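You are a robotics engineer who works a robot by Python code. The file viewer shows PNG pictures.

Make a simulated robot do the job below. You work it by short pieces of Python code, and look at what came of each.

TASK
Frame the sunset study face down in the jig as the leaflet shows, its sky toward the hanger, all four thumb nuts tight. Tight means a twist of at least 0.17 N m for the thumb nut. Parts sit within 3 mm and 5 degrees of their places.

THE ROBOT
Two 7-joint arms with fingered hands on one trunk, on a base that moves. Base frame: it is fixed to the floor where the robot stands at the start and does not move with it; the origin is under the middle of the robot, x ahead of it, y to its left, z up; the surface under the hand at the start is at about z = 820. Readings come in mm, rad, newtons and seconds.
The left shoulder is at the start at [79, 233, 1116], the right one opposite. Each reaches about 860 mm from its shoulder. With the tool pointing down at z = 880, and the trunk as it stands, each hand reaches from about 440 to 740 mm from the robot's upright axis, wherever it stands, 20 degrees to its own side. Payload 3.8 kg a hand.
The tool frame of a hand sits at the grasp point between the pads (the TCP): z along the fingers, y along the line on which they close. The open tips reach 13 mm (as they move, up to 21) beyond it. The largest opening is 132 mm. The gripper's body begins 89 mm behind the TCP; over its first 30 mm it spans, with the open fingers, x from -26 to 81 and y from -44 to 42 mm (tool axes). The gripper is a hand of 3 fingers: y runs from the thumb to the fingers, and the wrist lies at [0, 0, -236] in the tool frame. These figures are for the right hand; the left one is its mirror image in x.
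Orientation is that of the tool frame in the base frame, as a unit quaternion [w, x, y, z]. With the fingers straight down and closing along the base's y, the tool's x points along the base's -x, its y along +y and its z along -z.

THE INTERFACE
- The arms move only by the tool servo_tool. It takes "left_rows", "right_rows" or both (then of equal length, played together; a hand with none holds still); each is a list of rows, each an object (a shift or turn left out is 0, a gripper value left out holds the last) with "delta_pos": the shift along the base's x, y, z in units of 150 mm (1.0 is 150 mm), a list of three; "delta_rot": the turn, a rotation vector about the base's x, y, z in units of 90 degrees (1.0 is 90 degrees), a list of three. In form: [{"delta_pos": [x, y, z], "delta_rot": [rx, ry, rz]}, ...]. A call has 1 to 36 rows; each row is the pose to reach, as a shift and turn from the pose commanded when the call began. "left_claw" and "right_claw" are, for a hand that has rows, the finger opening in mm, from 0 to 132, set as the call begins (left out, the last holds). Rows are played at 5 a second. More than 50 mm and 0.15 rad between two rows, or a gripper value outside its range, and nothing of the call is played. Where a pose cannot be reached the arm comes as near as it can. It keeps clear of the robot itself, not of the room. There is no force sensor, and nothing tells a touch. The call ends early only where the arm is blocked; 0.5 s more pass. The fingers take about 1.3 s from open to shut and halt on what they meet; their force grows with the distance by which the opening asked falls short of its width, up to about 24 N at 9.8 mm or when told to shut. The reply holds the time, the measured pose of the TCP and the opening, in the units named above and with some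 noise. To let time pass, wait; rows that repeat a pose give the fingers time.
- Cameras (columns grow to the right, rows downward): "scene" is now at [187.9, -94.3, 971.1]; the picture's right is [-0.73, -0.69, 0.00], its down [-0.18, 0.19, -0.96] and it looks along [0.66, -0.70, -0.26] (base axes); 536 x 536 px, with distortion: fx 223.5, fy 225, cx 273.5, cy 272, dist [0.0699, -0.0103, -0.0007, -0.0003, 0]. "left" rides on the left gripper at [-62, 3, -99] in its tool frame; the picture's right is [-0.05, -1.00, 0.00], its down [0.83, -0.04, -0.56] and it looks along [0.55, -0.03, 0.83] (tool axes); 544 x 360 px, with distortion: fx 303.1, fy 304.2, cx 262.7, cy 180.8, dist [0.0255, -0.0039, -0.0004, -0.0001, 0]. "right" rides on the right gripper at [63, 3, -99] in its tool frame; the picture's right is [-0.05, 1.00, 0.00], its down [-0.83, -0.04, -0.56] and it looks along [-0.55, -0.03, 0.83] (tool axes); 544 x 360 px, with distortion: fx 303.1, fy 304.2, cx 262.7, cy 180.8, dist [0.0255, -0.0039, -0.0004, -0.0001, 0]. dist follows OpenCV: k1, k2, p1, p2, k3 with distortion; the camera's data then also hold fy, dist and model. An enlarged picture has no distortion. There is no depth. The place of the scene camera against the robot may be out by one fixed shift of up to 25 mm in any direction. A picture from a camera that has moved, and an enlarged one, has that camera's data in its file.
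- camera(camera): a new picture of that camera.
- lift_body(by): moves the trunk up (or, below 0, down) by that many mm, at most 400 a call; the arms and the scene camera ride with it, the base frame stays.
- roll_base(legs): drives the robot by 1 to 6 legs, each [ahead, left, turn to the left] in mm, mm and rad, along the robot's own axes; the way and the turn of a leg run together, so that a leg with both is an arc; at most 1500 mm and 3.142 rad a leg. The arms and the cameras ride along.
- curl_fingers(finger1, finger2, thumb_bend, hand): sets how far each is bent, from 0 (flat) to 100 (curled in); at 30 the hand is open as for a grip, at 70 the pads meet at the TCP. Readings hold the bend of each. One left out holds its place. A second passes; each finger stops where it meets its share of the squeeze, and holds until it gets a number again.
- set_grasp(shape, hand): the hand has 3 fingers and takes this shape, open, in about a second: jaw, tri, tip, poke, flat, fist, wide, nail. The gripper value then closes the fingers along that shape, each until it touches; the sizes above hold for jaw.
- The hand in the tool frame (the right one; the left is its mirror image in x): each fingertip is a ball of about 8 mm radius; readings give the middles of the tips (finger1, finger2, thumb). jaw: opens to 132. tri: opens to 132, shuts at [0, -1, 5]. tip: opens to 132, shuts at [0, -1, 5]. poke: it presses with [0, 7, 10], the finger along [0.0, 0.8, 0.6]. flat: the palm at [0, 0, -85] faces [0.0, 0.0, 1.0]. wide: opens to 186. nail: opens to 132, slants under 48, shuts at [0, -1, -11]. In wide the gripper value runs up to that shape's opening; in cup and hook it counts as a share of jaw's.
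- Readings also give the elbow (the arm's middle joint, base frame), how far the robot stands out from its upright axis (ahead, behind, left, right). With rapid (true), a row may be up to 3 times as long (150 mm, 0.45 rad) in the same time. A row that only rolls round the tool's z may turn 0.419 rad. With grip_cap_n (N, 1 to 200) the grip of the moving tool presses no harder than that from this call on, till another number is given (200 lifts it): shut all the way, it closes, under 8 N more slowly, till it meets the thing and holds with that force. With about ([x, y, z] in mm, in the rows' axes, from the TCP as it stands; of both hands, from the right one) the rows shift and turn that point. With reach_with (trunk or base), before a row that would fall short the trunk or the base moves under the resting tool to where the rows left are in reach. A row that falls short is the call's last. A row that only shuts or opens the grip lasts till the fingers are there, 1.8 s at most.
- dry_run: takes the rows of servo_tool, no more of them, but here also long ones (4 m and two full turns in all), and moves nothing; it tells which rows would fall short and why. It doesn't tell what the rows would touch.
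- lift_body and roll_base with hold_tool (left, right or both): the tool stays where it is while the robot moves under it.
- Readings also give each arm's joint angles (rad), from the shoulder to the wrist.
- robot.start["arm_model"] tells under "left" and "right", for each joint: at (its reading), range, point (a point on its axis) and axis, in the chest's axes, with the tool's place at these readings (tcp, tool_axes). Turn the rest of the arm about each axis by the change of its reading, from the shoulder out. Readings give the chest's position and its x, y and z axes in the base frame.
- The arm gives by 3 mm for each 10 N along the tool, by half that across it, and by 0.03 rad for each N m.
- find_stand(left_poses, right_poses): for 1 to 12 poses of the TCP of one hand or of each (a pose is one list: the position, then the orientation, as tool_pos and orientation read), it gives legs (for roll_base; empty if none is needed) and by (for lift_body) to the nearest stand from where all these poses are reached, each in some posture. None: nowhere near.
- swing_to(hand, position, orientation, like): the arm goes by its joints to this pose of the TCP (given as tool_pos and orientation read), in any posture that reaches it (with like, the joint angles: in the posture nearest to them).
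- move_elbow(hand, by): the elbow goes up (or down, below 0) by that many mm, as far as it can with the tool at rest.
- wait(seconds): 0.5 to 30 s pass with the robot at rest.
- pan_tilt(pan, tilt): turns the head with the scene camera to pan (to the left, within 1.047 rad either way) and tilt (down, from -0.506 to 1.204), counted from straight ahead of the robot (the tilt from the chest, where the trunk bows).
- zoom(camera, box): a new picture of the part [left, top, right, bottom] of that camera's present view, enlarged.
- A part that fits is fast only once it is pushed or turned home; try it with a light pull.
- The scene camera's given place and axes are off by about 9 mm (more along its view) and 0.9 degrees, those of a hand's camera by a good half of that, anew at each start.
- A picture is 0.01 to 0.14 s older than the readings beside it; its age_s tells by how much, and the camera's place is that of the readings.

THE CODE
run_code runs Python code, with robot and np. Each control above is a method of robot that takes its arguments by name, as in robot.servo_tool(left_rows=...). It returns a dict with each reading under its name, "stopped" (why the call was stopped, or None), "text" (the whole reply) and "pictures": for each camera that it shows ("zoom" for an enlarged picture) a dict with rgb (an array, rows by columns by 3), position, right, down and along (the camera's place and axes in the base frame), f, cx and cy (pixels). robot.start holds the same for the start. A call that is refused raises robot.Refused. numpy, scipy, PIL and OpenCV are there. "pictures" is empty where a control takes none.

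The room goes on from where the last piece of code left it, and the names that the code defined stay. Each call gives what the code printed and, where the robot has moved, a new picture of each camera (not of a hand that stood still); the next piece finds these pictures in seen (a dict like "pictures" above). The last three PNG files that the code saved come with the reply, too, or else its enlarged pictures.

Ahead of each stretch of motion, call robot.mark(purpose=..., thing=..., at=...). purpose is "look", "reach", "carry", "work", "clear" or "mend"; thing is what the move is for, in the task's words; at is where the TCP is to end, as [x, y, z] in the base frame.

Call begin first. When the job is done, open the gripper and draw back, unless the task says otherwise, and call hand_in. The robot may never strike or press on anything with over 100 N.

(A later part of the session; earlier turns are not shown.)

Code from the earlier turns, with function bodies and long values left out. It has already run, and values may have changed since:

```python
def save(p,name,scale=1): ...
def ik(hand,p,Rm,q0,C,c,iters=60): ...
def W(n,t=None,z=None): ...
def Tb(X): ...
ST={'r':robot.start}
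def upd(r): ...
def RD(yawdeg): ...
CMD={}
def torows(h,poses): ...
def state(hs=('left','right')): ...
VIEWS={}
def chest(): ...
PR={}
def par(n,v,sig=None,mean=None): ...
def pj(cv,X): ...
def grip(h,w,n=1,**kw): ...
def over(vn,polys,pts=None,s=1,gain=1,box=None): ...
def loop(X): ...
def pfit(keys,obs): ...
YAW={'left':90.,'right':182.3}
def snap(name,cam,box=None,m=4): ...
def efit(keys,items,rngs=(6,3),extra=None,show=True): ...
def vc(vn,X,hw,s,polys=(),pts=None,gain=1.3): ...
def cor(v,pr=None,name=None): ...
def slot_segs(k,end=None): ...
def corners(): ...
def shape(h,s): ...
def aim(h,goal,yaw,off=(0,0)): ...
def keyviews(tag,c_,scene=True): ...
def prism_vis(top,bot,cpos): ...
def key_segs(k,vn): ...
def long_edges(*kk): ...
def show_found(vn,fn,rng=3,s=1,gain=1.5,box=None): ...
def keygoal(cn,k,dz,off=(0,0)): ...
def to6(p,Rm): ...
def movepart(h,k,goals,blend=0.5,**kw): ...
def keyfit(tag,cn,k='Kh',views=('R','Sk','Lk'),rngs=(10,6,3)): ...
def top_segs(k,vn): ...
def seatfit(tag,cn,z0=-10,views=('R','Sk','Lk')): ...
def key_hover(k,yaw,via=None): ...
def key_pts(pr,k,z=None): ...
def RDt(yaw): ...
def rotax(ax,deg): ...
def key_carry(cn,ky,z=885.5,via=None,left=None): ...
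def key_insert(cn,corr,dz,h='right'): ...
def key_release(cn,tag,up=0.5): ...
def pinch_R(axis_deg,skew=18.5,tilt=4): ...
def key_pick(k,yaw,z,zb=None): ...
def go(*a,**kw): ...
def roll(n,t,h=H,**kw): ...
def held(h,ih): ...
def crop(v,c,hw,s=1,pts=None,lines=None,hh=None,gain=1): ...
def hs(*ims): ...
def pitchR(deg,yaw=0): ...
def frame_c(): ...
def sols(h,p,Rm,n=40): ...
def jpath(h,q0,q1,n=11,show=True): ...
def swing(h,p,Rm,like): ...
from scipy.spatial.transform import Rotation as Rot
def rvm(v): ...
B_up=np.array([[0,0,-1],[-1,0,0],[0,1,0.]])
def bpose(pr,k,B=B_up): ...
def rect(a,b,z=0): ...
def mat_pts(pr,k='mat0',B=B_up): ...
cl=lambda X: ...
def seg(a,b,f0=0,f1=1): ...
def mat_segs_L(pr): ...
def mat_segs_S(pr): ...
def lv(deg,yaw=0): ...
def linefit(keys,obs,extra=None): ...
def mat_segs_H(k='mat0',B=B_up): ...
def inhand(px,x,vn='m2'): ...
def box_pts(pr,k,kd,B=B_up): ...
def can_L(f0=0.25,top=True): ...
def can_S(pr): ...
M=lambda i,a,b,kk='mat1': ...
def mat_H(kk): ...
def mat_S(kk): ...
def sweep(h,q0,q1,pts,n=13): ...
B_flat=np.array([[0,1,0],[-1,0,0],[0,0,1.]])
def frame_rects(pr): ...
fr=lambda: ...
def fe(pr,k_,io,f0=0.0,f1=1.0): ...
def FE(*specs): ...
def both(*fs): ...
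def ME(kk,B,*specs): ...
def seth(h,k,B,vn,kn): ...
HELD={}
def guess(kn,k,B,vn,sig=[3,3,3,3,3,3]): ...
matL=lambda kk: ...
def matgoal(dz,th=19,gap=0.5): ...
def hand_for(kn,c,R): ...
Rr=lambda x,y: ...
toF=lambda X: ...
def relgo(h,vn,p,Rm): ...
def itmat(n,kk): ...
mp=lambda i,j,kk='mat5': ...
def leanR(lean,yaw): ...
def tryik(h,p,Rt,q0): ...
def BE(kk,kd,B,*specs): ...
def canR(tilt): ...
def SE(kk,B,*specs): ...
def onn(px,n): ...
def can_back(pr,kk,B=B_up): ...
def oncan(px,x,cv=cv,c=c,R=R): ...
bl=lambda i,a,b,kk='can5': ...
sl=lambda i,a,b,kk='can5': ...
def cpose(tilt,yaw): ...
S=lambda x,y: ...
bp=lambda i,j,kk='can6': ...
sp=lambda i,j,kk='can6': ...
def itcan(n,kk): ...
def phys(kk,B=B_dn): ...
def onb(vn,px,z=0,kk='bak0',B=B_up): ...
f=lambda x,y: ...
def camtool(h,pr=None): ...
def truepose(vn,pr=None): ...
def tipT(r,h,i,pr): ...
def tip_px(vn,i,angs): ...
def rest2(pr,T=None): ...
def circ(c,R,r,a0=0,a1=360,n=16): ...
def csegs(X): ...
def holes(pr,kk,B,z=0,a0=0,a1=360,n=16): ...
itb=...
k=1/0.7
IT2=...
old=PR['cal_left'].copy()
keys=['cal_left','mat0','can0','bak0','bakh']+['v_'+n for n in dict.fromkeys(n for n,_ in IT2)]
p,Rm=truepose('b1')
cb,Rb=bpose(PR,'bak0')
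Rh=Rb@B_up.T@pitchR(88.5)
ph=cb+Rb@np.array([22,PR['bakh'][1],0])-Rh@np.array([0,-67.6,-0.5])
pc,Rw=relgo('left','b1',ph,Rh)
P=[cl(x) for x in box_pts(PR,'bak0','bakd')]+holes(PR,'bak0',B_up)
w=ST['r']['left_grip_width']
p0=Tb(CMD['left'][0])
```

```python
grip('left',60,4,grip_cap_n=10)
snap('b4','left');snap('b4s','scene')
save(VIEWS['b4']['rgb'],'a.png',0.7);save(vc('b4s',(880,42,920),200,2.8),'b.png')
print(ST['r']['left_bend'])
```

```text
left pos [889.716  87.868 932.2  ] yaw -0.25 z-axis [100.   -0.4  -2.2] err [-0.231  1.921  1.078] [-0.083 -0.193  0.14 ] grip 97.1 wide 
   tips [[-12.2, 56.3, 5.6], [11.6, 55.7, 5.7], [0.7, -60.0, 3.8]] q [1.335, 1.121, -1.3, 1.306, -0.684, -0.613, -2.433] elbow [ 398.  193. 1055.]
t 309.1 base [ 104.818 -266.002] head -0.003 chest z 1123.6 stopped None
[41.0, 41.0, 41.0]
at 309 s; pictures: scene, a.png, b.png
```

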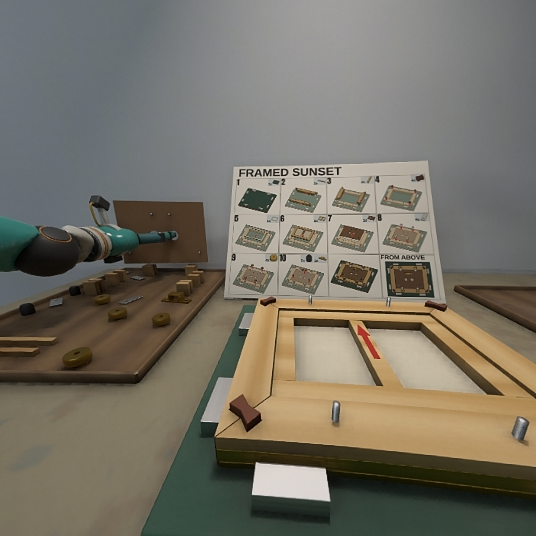

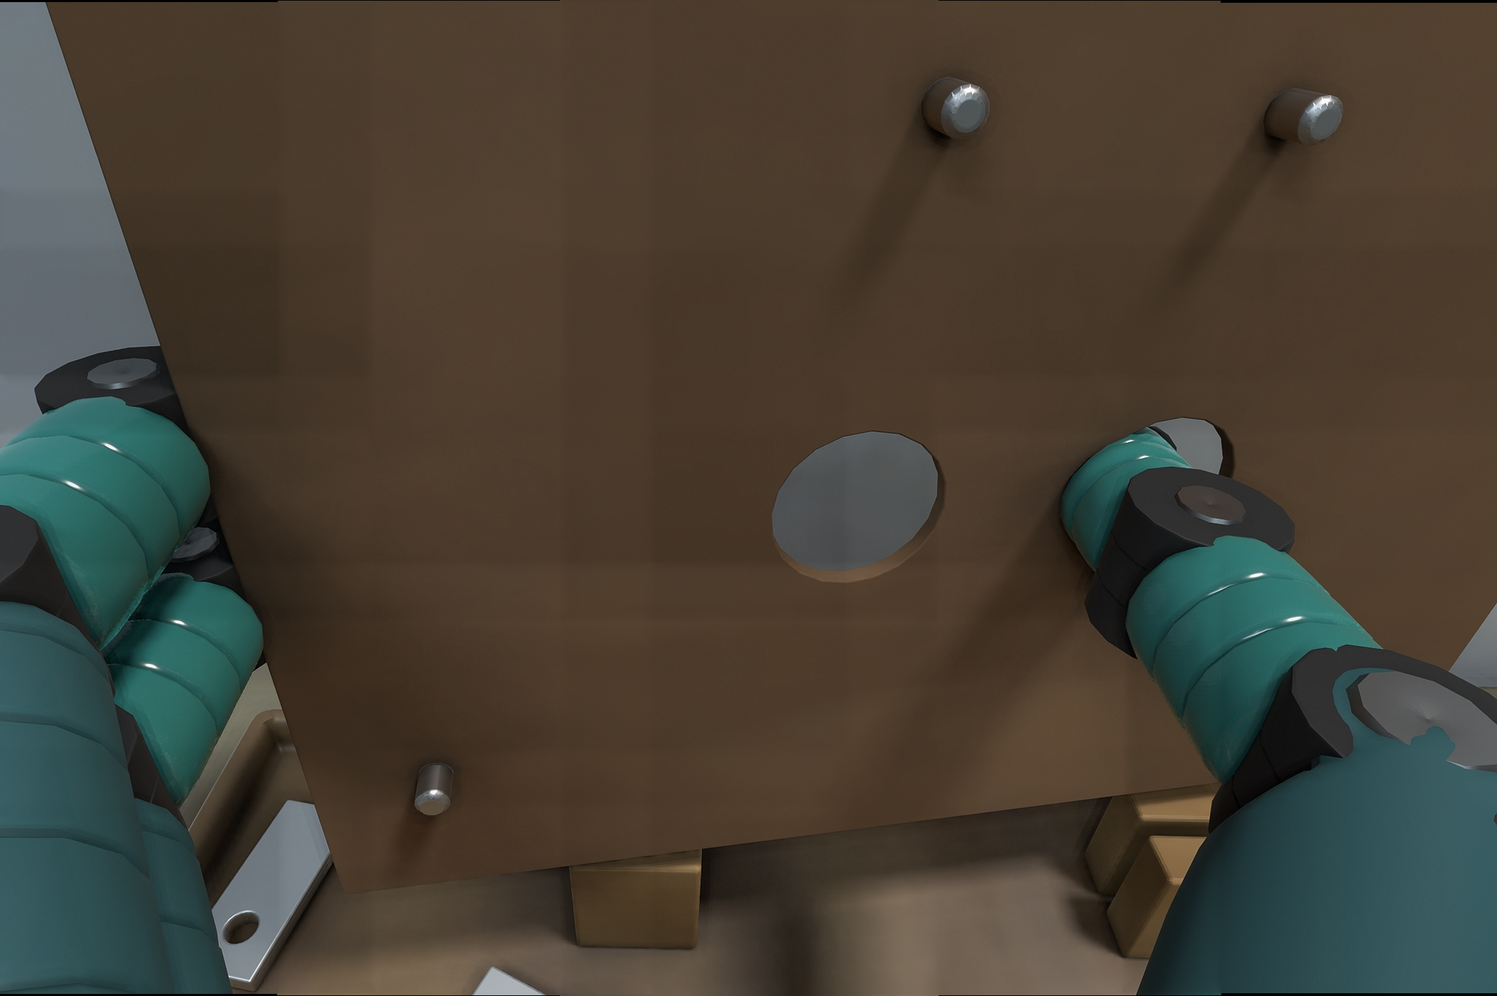

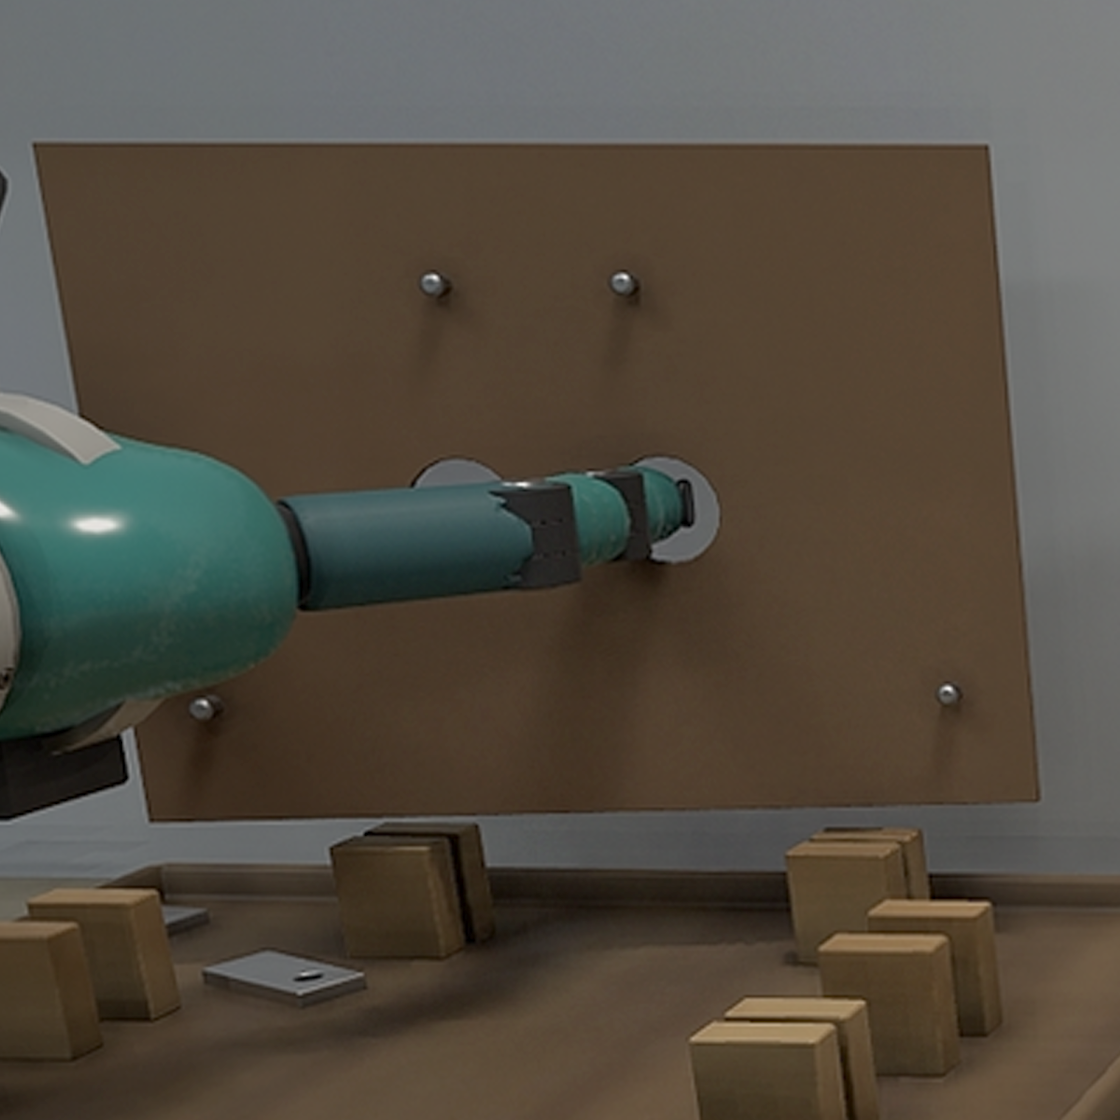

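```python
k=1/0.7
cc_=pj(cor('b4s'),np.array([880,42,920.]))[0];S=lambda x,y:(cc_[0]-200+x/2.8,cc_[1]-200+y/2.8)
PR['v_b4s']=PR['v_b1s'].copy()
par('bak1',[882,44,936,0,0,10],[10]*6)
bp=lambda i,j,kk='bak1':(lambda pr:box_pts(pr,kk,'bakd')[i][j])
def loc(kk,B,x): return lambda pr:bpose(pr,kk,B)[0]+bpose(pr,kk,B)[1]@np.array(x,float)
pfit(['bak1'],[('b4s',bp(0,3),S(33,143)),('b4s',bp(0,2),S(986,146)),('b4s',bp(0,1),S(1038,801)),('b4s',bp(0,0),S(150,821)),('b4',bp(0,0),(343*k,893*k)),('b4',loc('bak1',B_up,(-22,-5,0)),(859*k,505*k)),('b4',loc('bak1',B_up,(-20,45,6)),(965*k,108*k)),('b4',loc('bak1',B_up,(20,45,6)),(1322*k,117*k))])
def bakH(kk,B): return both(BE(kk,'bakd',B,(0,0,3,0.02,0.25),(0,0,3,0.6,0.85),(0,0,1,0.02,0.6)),lambda pr:csegs(holes(pr,kk,B,0,30,170,6)[0])+csegs(holes(pr,kk,B,-3,215,330,4)[0]))
efit(['bak1'],[('b4',bakH('bak1',B_up)),('b4s',BE('bak1','bakd',B_up,(0,0,3,0.65,1),(1,1,2,0.02,1),(0,2,3,0,1),(0,0,1,0.05,1)))],rngs=(6,3))
print(seth('left','bak1',B_up,'b4','bak'))
o,Rr_=HELD['bak'];print('tips in board',((np.array(ST['r']['left_fingertips'])-o)@Rr_).round(1))
save(over('b4',[cl(x) for x in box_pts(PR,'bak1','bakd')]+holes(PR,'bak1',B_up),s=0.7),'a.png')
C,c=chest();qn=np.array(ST['r']['left_joint angles'])
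cor4=rect(100,75)@Rr_.T+o
q1,ok=ik('left',W((660,70,995)),lv(80),qn,C,c);print(q1,ok)
q2,ok=ik('left',W((535,-290,975)),RD(0),np.array([2.07,0.45,-1.21,1.49,-1.46,1.68,-0.07]),C,c);print(q2,ok)
A=sweep('left',q1,q2,cor4)
```

```text
[('bak1', array([889.961,  44.031, 935.86 ,   0.243,   2.272,   9.492]))] res [ 1.  -1.   0.9 -1.4  0.6 -0.6  0.5 -0.2  0.2 -0.4 -1.2  2.   0.9 -0.5 -0.6 -0.3]
[('b4', 196, 0.38), ('b4s', 85, 0.26)]
bak1 [889.523  43.908 935.341   0.291   1.929   9.472] +- [0.085 0.022 0.043 0.028 0.034 0.066]
(array([ -3.978, -43.795,  -1.581]), array([[ 0.002, -1.   , -0.012],
       [-0.985,  0.   , -0.17 ],
       [ 0.17 ,  0.012, -0.985]]))
tips in board [[-97.4   8.3 -24. ]
 [-96.8 -15.5 -24.3]
 [ 16.9  -4.6  -2.6]]
[ 1.289  1.75  -1.354  2.381 -0.293 -1.001 -2.697] True
[ 1.979  0.635 -1.193  1.726 -1.434  1.672 -0.034] True
[660.  70. 995.] far [ 690.  -72. 1070.] low [662. -72. 922.] right [ 690.  -72. 1070.]
[ 676.  -14. 1007.] far [ 688.   57. 1073.] low [657.  30. 929.] right [ 642. -166.  969.]
[ 674.  -95. 1019.] far [ 708.  -19. 1071.] low [660. -62. 935.] right [ 602. -237. 1011.]
[ 656. -167. 1028.] far [ 712.  -96. 1065.] low [ 640. -140.  942.] right [ 553. -287. 1045.]
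[ 629. -226. 1030.] far [ 703. -168. 1055.] low [ 607. -200.  945.] right [ 505. -320. 1069.]
[ 596. -272. 1026.] far [ 683. -230. 1039.] low [ 567. -238.  945.] right [ 464. -341. 1082.]
[ 564. -303. 1015.] far [ 658. -276. 1018.] low [ 530. -258.  943.] right [ 561. -376. 1161.]
[ 538. -321.  999.] far [ 634. -303.  993.] low [ 500. -262.  940.] right [ 545. -415. 1132.]
[ 520. -327.  983.] far [ 616. -312.  969.] low [ 479. -257.  941.] right [ 536. -446. 1094.]
[ 513. -324.  969.] far [ 607. -304.  953.] low [ 468. -247.  946.] right [ 537. -465. 1049.]
[ 514. -316.  961.] far [ 606. -285.  949.] low [ 606. -285.  949.] right [ 550. -469. 1006.]
[ 523. -303.  963.] far [ 611. -260.  962.] low [ 611. -260.  962.] right [ 577. -457.  973.]
[ 535. -290.  975.] far [ 614. -235.  993.] low [ 614. -432.  959.] right [ 464. -432.  960.]
at 309 s; pictures: a.png
```

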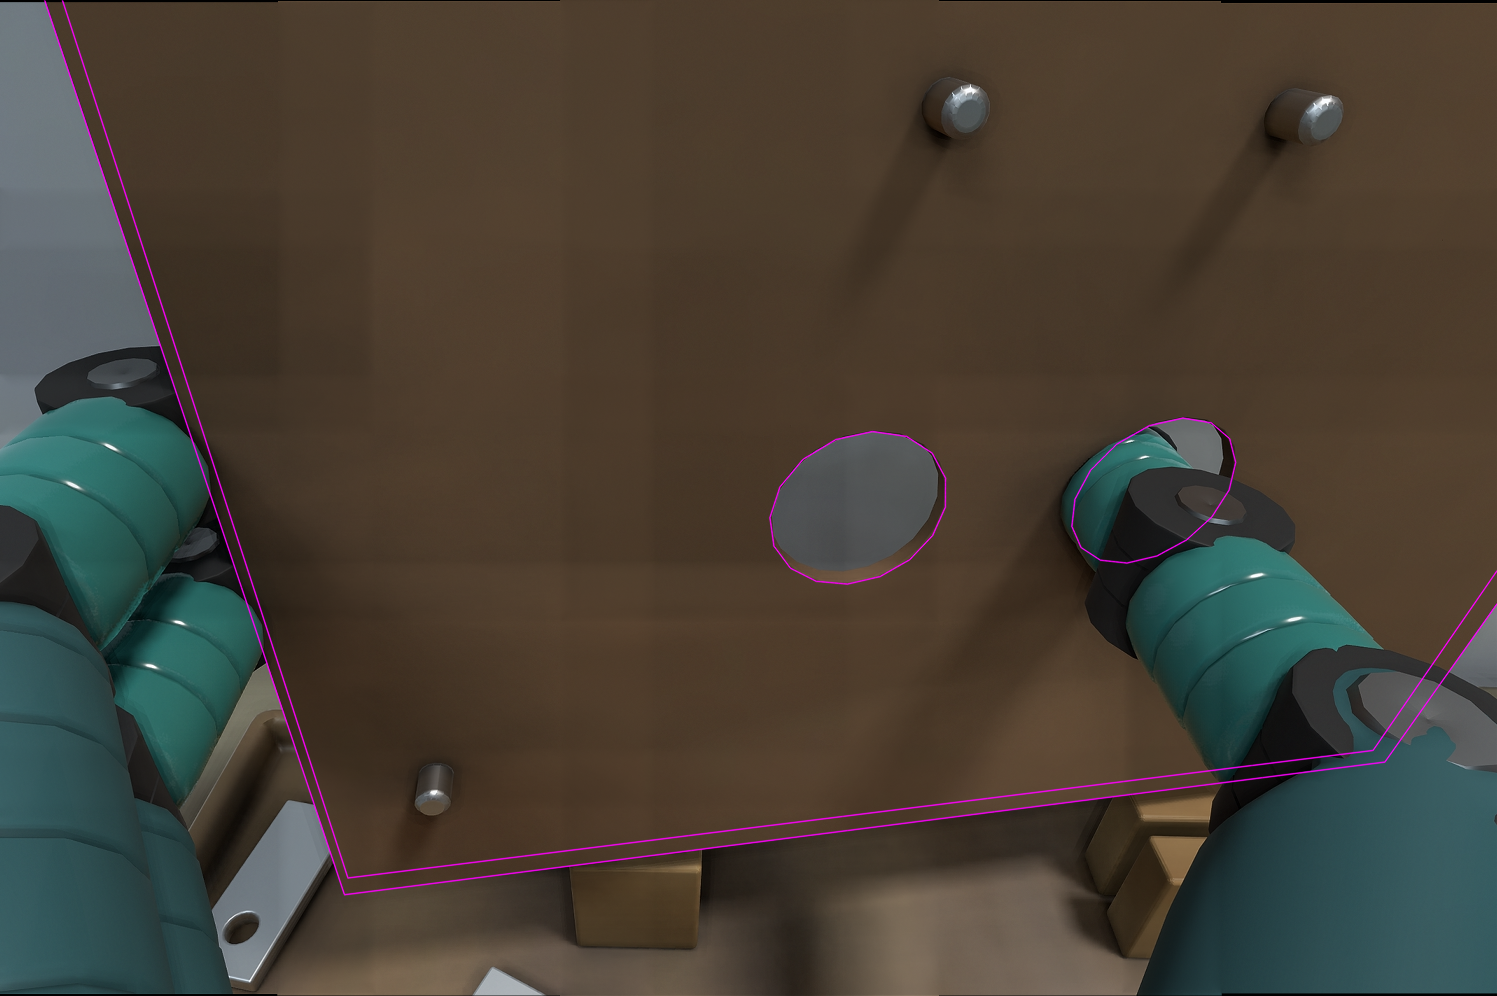

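```python
robot.mark(purpose='carry',thing='backing board',at=[float(x) for x in W((540,-290,950))])
go(left=[((850,85,950),lv(88),14),((660,70,995),lv(80),28)],lc=60,grip_cap_n=15)
q2,ok=ik('left',W((540,-290,950)),RD(0),np.array([2.07,0.45,-1.21,1.49,-1.46,1.68,-0.07]),C,c)
if ST['r']['stopped'] is None and ST['r']['left_grip_width']>88:
    swing('left',(540,-290,950),RDt(0),q2);YAW['left']=0
snap('b5','left');snap('b5s','scene');snap('b5r','right')
save(VIEWS['b5']['rgb'],'a.png',0.7);save(VIEWS['b5r']['rgb'],'b.png',0.7)
```

```text
left pos [660.984  69.274 993.4  ] yaw 0.23 z-axis [ 98.5   0.5 -17.2] err [ 0.984 -0.726 -1.6  ] [ 0.234 -0.102  0.227] grip 94.8 wide 
   tips [[-12.2, 54.5, 4.9], [11.9, 53.9, 4.8], [0.7, -60.0, 3.8]] q [1.262, 1.74, -1.325, 2.379, -0.293, -1.011, -2.707] elbow [ 264.  278. 1174.]
t 312.0 base [ 104.818 -266.002] head -0.003 chest z 1123.6 stopped None
Traceback (most recent call last):
  File "code173", line 5, in <module>
    swing('left',(540,-290,950),RDt(0),q2);YAW['left']=0
    ~~~~~^^^^^^^^^^^^^^^^^^^^^^^^^^^^^^^^^
  File "code104", line 4, in swing
    r=upd(robot.swing_to(hand=h,position=[float(x) for x in W(p)],orientation=[float(x) for x in quat(RT@Rm)],like=[float(x) for x in like]))
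          ~~~~~~~~~~~~~~^^^^^^^^^^^^^^^^^^^^^^^^^^^^^^^^^^^^^^^^^^^^^^^^^^^^^^^^^^^^^^^^^^^^^^^^^^^^^^^^^^^^^^^^^^^^^^^^^^^^^^^^^^^^^^^^^^^^
Refused: it found no way there; nothing moved
at 312 s; pictures: scene, left
```

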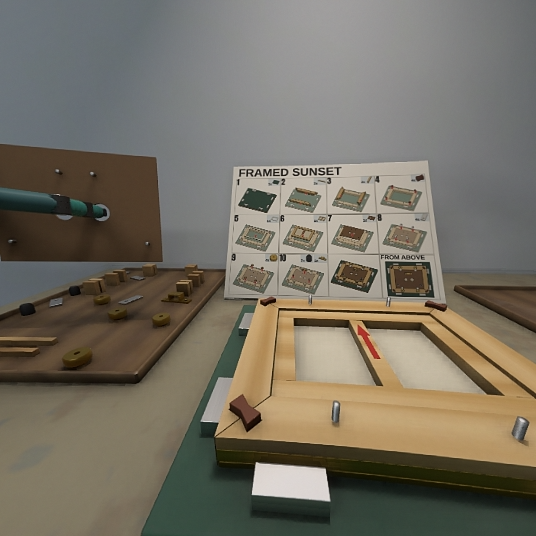

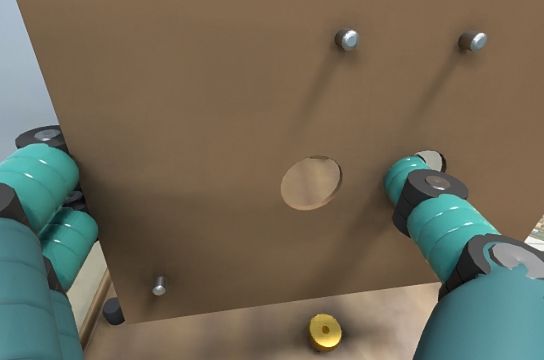

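```python
qn=np.array(ST['r']['left_joint angles'])
for en in [(535,-270,985),(530,-220,995),(535,-170,1000)]:
    q2,ok=ik('left',W(en),RD(0),np.array([2.07,0.45,-1.21,1.49,-1.46,1.68,-0.07]),C,c)
    out=jpath('left',qn,q2,15,show=False);X=np.array([[Tb(p_+R_@x) for x in cor4] for p_,R_ in out]).reshape(-1,3)
    print(en,X.min(0).round(),X.max(0).round())
    try:
        robot.mark(purpose='carry',thing='backing board',at=[float(x) for x in W(en)])
        swing('left',en,RDt(0),q2);YAW['left']=0;break
    except robot.Refused as e: print('refused',e)
snap('b5','left');snap('b5s','scene');snap('b5r','right')
save(VIEWS['b5']['rgb'],'a.png',0.7);save(VIEWS['b5r']['rgb'],'b.png',0.7)
```

```text
(535, -270, 985) [ 394. -455.  921.] [ 710.  124. 1185.]
refused it found no way there; nothing moved
(530, -220, 995) [ 382. -418.  921.] [ 704.  124. 1188.]
refused it found no way there; nothing moved
(535, -170, 1000) [ 385. -382.  921.] [ 700.  124. 1187.]
refused it found no way there; nothing moved
at 312 s; pictures: scene, a.png, b.png
```

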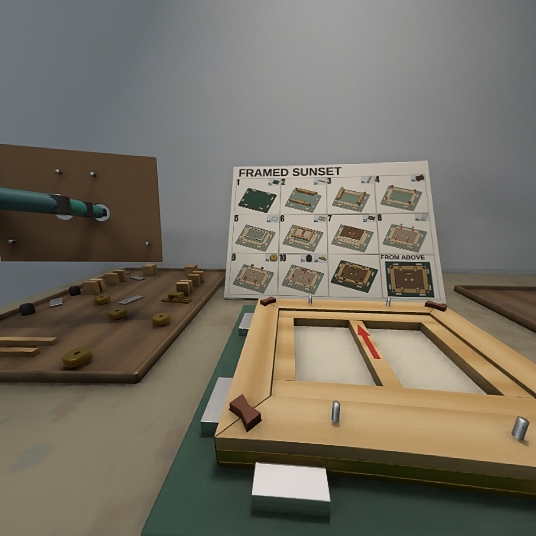

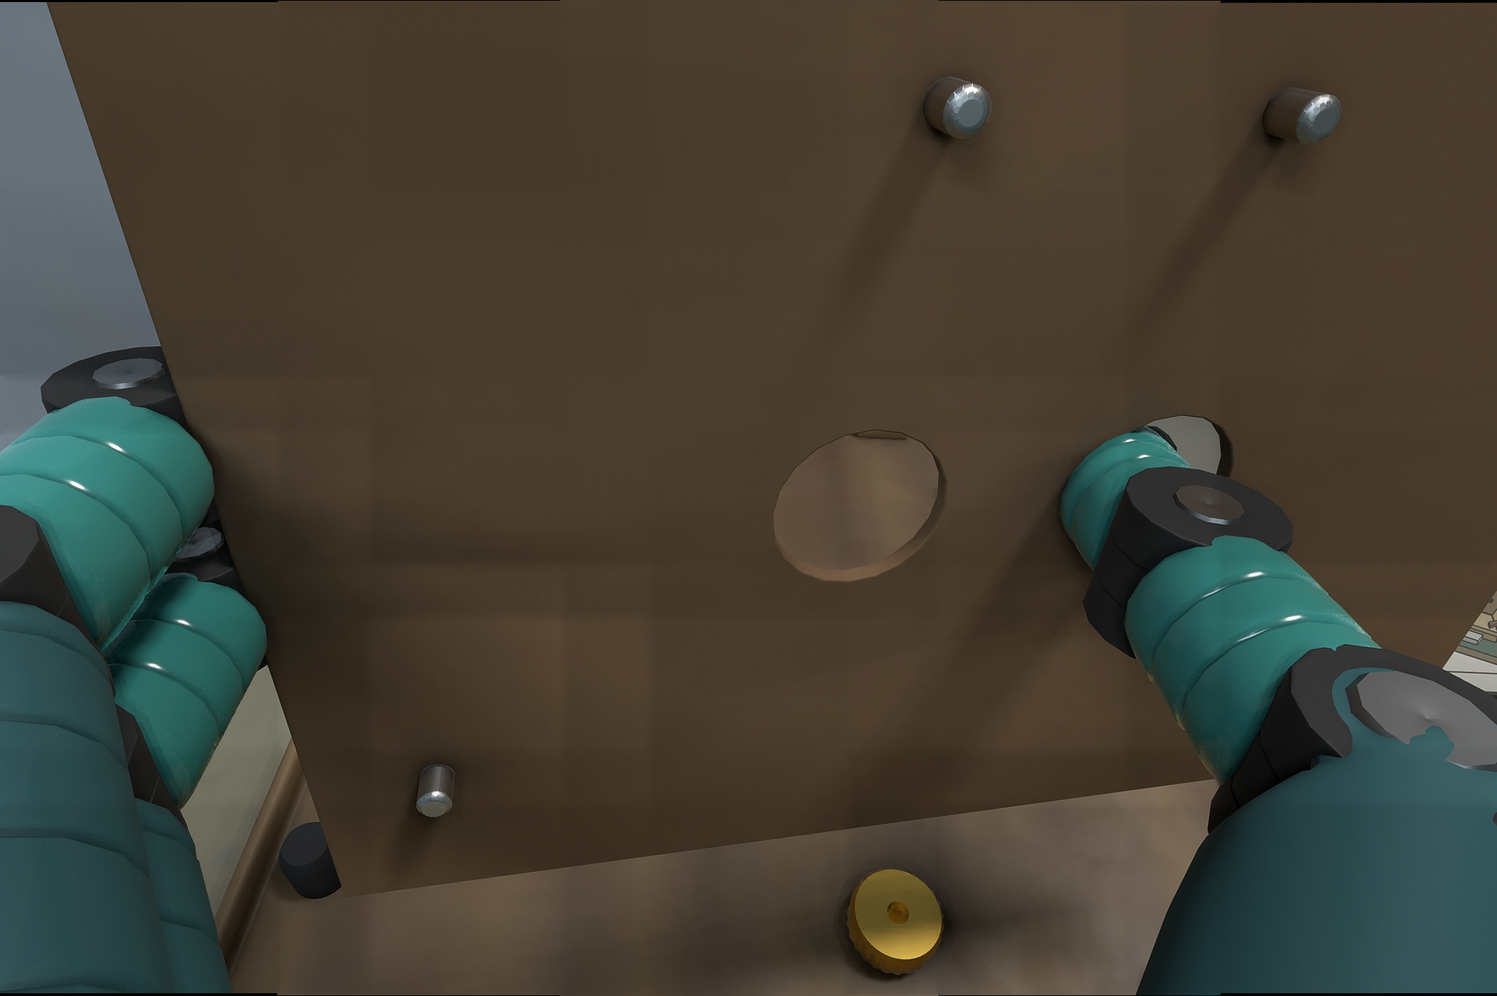

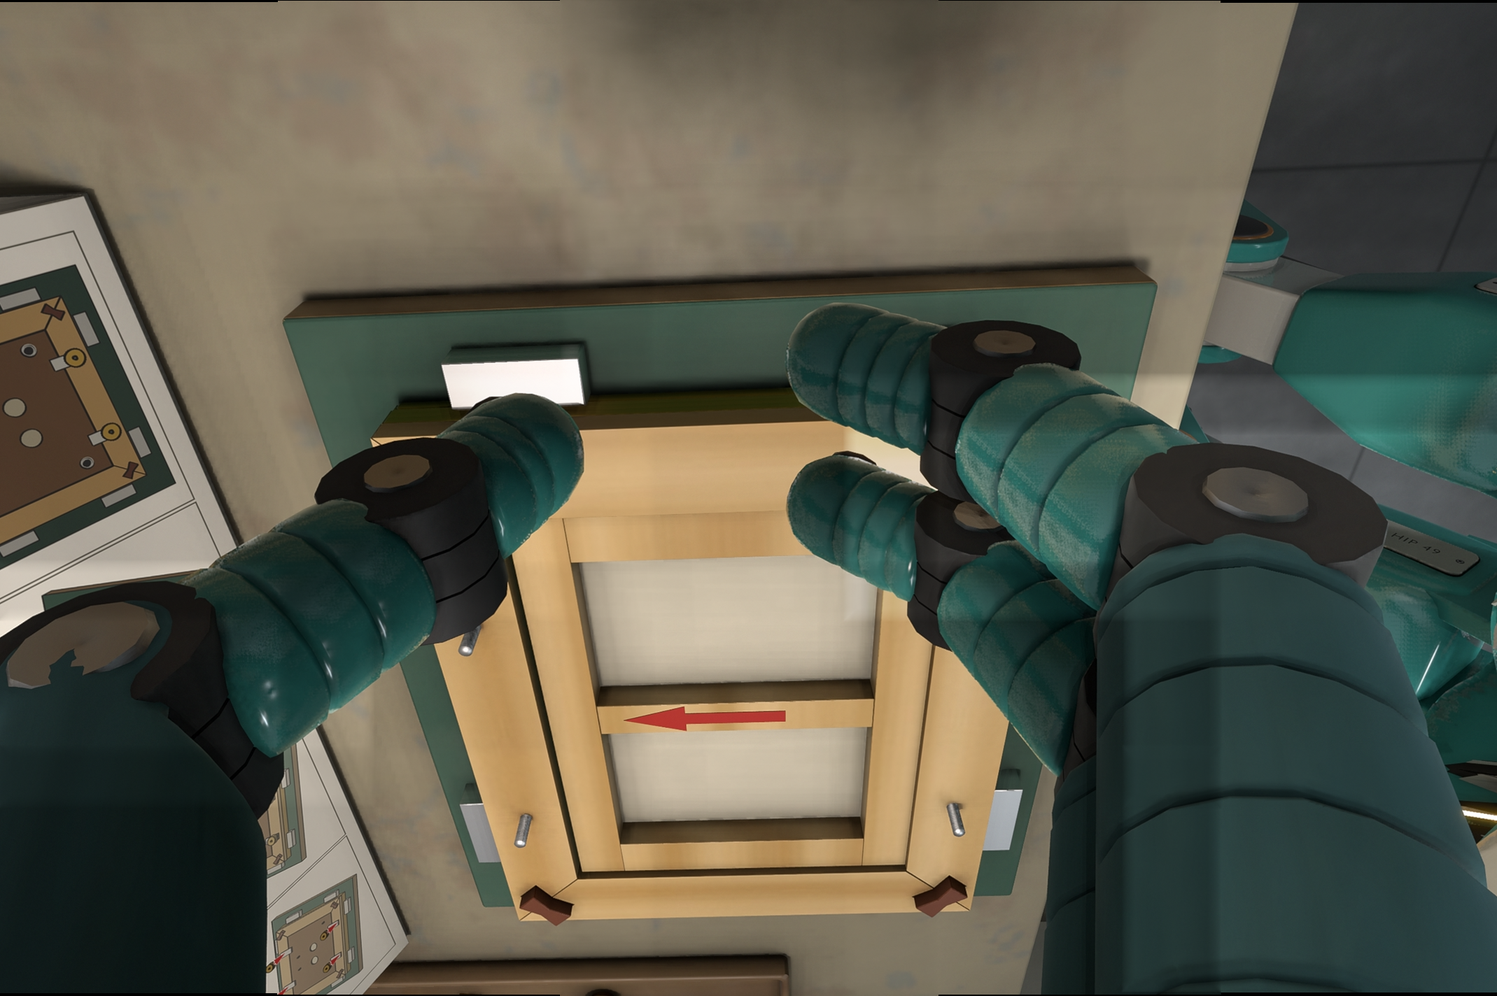

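```python
def jrows(h,q0,q1,pend,Rend,n):
    out=jpath(h,q0,q1,n+1,show=False)
    p0,R0=CMD[h];e0=p0-out[0][0];E0=Rot.from_matrix(R0@out[0][1].T).as_rotvec();e1=pend-out[-1][0];E1=Rot.from_matrix(Rend@out[-1][1].T).as_rotvec()
    ps=[]
    for i,(p_,R_) in enumerate(out[1:],1):
        s=i/n;ps.append((p_+e0*(1-s)+e1*s,Rot.from_rotvec(E0*(1-s)+E1*s).as_matrix()@R_))
    return ps
en=(545,-290,950)
q2,ok=ik('left',W(en),RD(0),np.array([2.07,0.45,-1.21,1.49,-1.46,1.68,-0.07]),C,c)
ps=jrows('left',qn,q2,W(en),RD(0),30)
print(max(np.linalg.norm(a[0]-b[0]) for a,b in zip(ps,ps[1:])),max(Rot.from_matrix(a[1]@b[1].T).magnitude() for a,b in zip(ps,ps[1:])))
r=robot.dry_run(left_rows=torows('left',ps));print(r['text'])
r=go(left=[((600,-120,985),lv(45),25),(en,RD(0),25)],dry=True)
```

```text
33.98603023159167 0.13268811703173158
every row is in reach
left fingertips at the last pose, as now bent (base frame): [[420.0, -436.0, 945.0], [398.0, -426.0, 945.0], [364.0, -535.0, 946.0]]
17 rows; left hand would fall short: row 14, 15, 16, 17 (row 14: joint 7 at its end (1 is at the shoulder); short by 25.0 mm and 0.122 rad; another posture of the arm reaches the last pose; with reach_with the robot looks for a place from which the rows are in reach)
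left fingertips at the last pose, as now bent (base frame): [[420.0, -436.0, 945.0], [398.0, -426.0, 945.0], [364.0, -535.0, 946.0]]
at 312 s; pictures: scene
```

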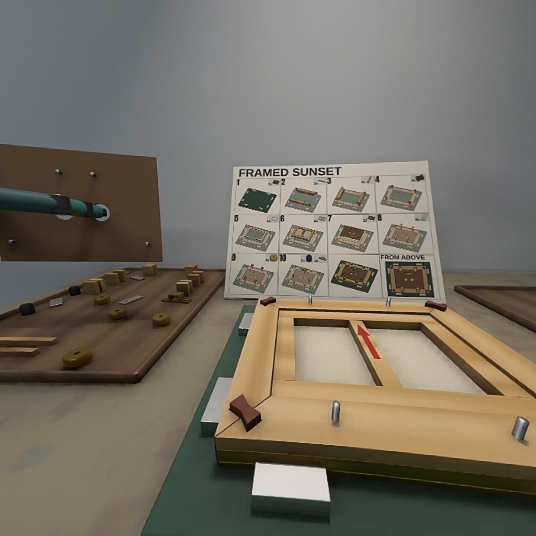

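```python
edge=np.vstack([np.linspace(a,b,6) for a,b in loop(cor4)])
X=np.array([[Tb(p_+R_@x) for x in edge] for p_,R_ in ps]).reshape(-1,3)
hd=cor('b5s')['position'];dmin=np.linalg.norm(X-hd,axis=1).min();print(X.min(0).round(),X.max(0).round(),'head',hd.round(),dmin)
if dmin>70 and X[:,0].max()<725 and X[:,2].min()>900:
    robot.mark(purpose='carry',thing='backing board',at=[float(x) for x in W(en)])
    r=upd(robot.servo_tool(left_rows=torows('left',ps)));CMD['left']=ps[-1];YAW['left']=0;print(r['stopped']);state(['left'])
    snap('b5','left');snap('b5s','scene');snap('b5r','right')
    save(VIEWS['b5']['rgb'],'a.png',0.7);save(VIEWS['b5r']['rgb'],'b.png',0.7)
```

```text
[ 405. -469.  923.] [ 714.   99. 1171.] head [ 336. -265. 1007.] 125.73920231008846
None
left pos [ 544.23  -289.996  950.3  ] yaw -0.09 z-axis [  -0.1    0.4 -100. ] err [-0.77   0.004  0.3  ] [ 0.224  0.046 -0.091] grip 94.6 wide 
   tips [[-12.2, 54.5, 4.9], [11.9, 53.9, 4.8], [0.7, -60.0, 3.8]] q [2.733, 0.473, -2.276, 1.696, -0.585, 0.871, -0.529] elbow [ 409.  -92. 1360.]
t 318.5 base [ 104.726 -266.042] head -0.003 chest z 1122.1 stopped None
at 318 s; pictures: scene, left, a.png, b.png
```

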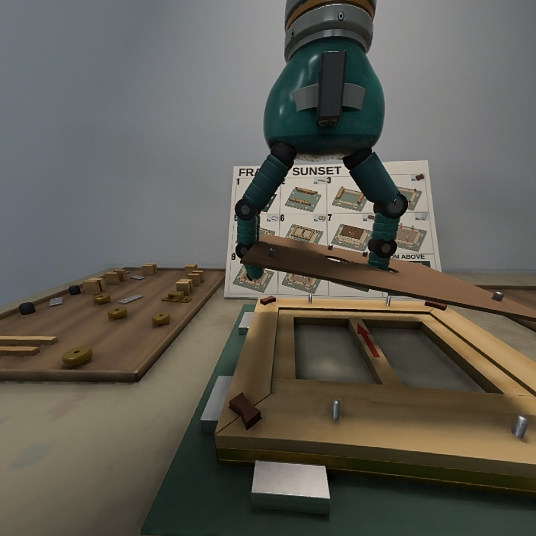

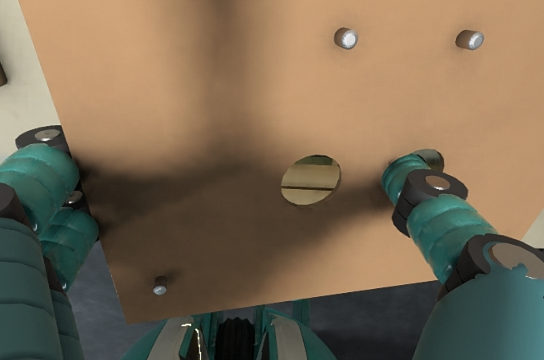

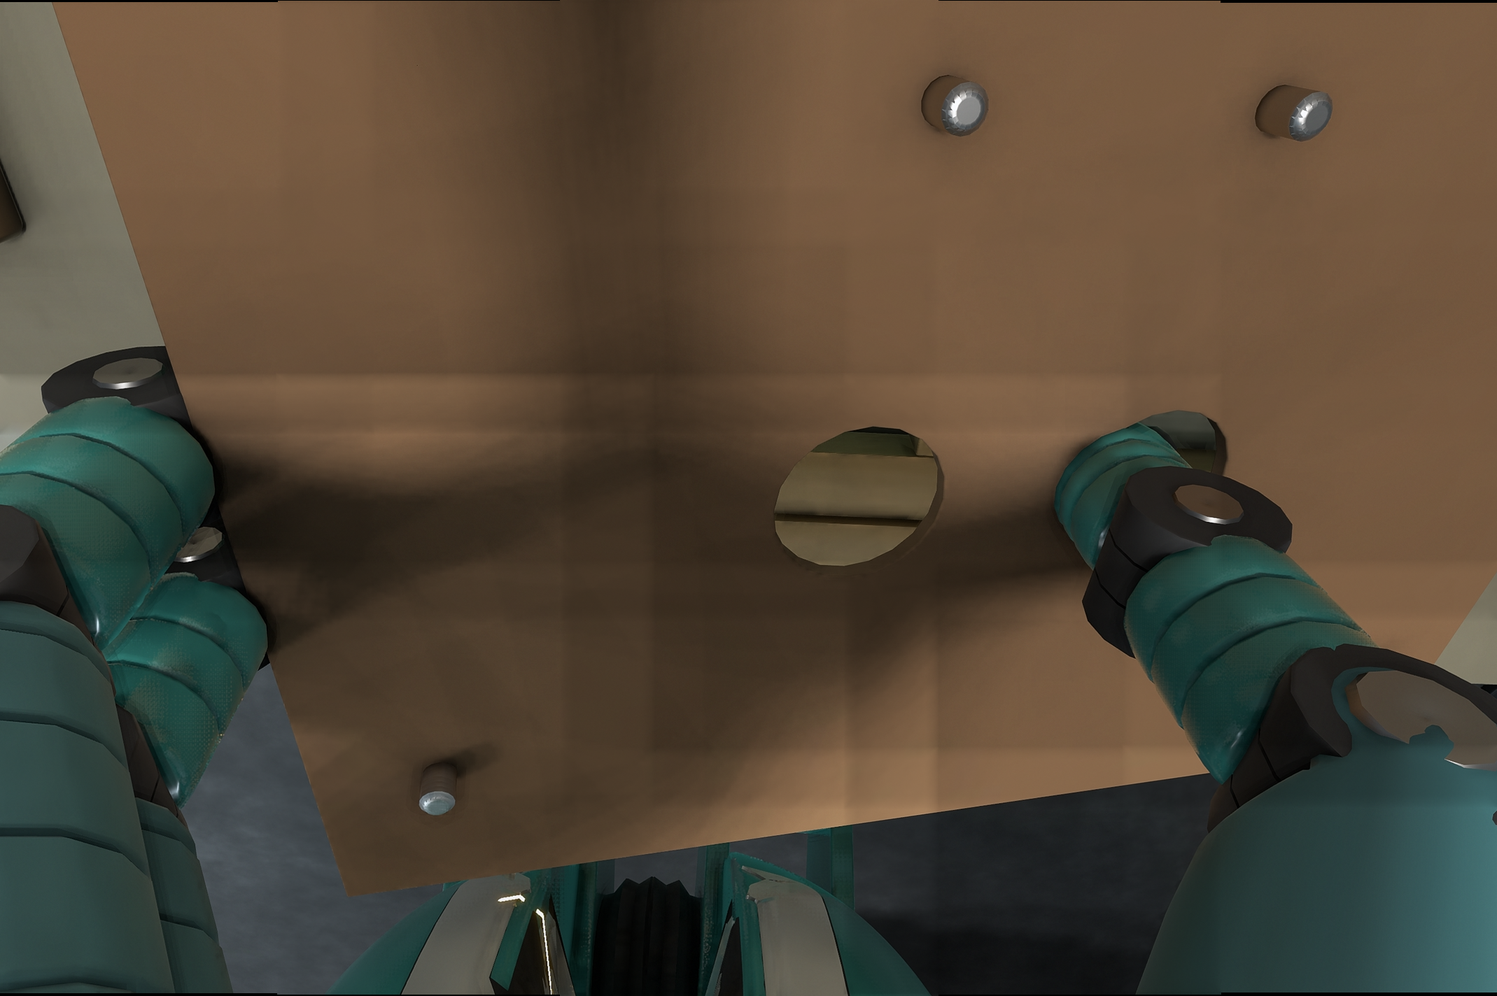

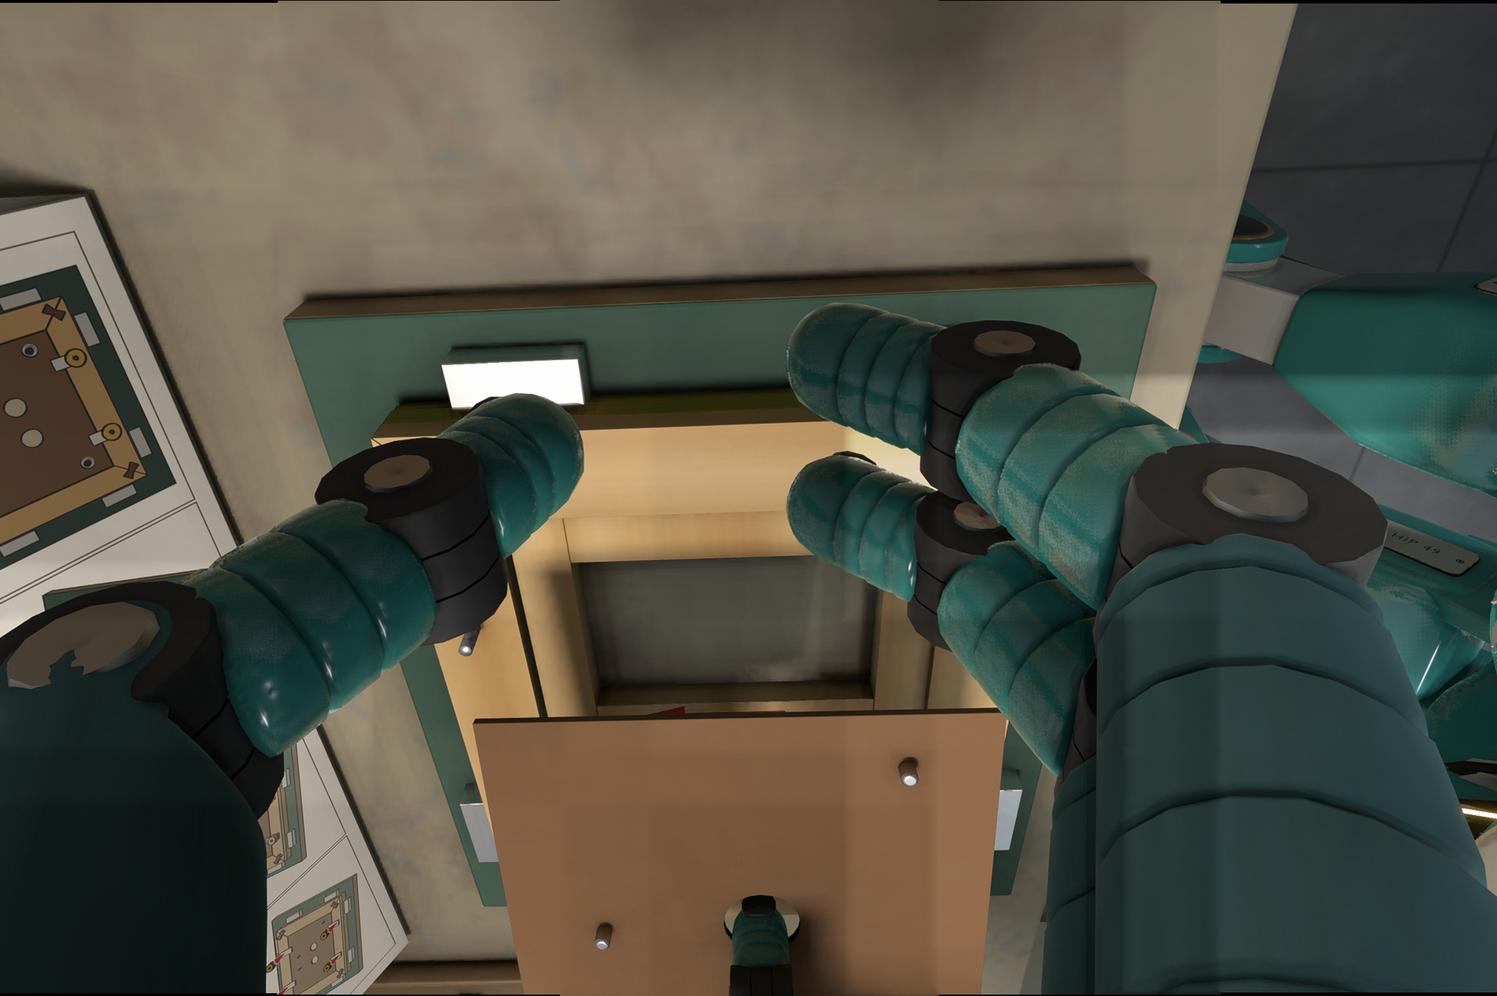

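```python
def FEs(): return FE(('Ln','i',0.1,1),('Ln','o',0.3,1),('Sl','i'),('Sl','o'))
def FEr(): return FE(('Sr','o',0.35,0.7),('Sr','i',0.35,0.8))
PR['v_b5s']=PR['v_b1s'].copy()
efit(['v_b5s','v_b5r'],[('b5s',FEs()),('b5r',both(FEr(),FE(('Lf','i',0.25,0.5),('Lf','o',0.35,0.5))))],rngs=(10,5,3))
guess('bak','bak2',B_flat,'b5',[10]*6)
bp=lambda i,j,kk='bak2':(lambda pr:box_pts(pr,kk,'bakd',B_flat)[i][j])
pfit(['bak2','v_b5'],[('b5r',bp(0,1),(1005*k,713*k)),('b5r',bp(0,2),(473*k,724*k)),('b5',bp(0,0),(348*k,896*k)),('b5',loc('bak2',B_flat,(-20,45,6)),(964*k,108*k)),('b5',loc('bak2',B_flat,(20,45,6)),(1311*k,115*k)),('b5r',loc('bak2',B_flat,(82,-48,6)),(909*k,780*k))])
P=[cl(x) for x in box_pts(PR,'bak2','bakd',B_flat)]+holes(PR,'bak2',B_flat)
print(seth('left','bak2',B_flat,'b5','bak'))
o,Rr_=HELD['bak'];print('tips in board',((np.array(ST['r']['left_fingertips'])-o)@Rr_).round(1))
save(over('b5',P,s=0.7),'a.png');save(over('b5s',P+fr(),s=1.1,box=[700,750,2000,1700]),'c.png')
```

```text
[('b5s', 78, 0.02), ('b5r', 76, 0.22)]
[('bak2', array([ 548.815, -332.064,  950.727,   11.012,    1.027,    0.163])), ('v_b5', array([ 0.001,  0.001, -0.   ,  0.555, -1.432, -1.132]))] res [ 0.2 -1.   0.7 -0.   0.  -0.1 -0.1  0.2  0.2 -0.4 -0.4  1.1]
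(array([ -4.327, -43.844,   0.37 ]), array([[-0.001, -1.   , -0.019],
       [-0.982,  0.005, -0.187],
       [ 0.187,  0.019, -0.982]]))
tips in board [[-95.7   8.4 -22.7]
 [-95.2 -15.7 -23. ]
 [ 16.5  -5.   -0.4]]
at 318 s; pictures: a.png, c.png
```

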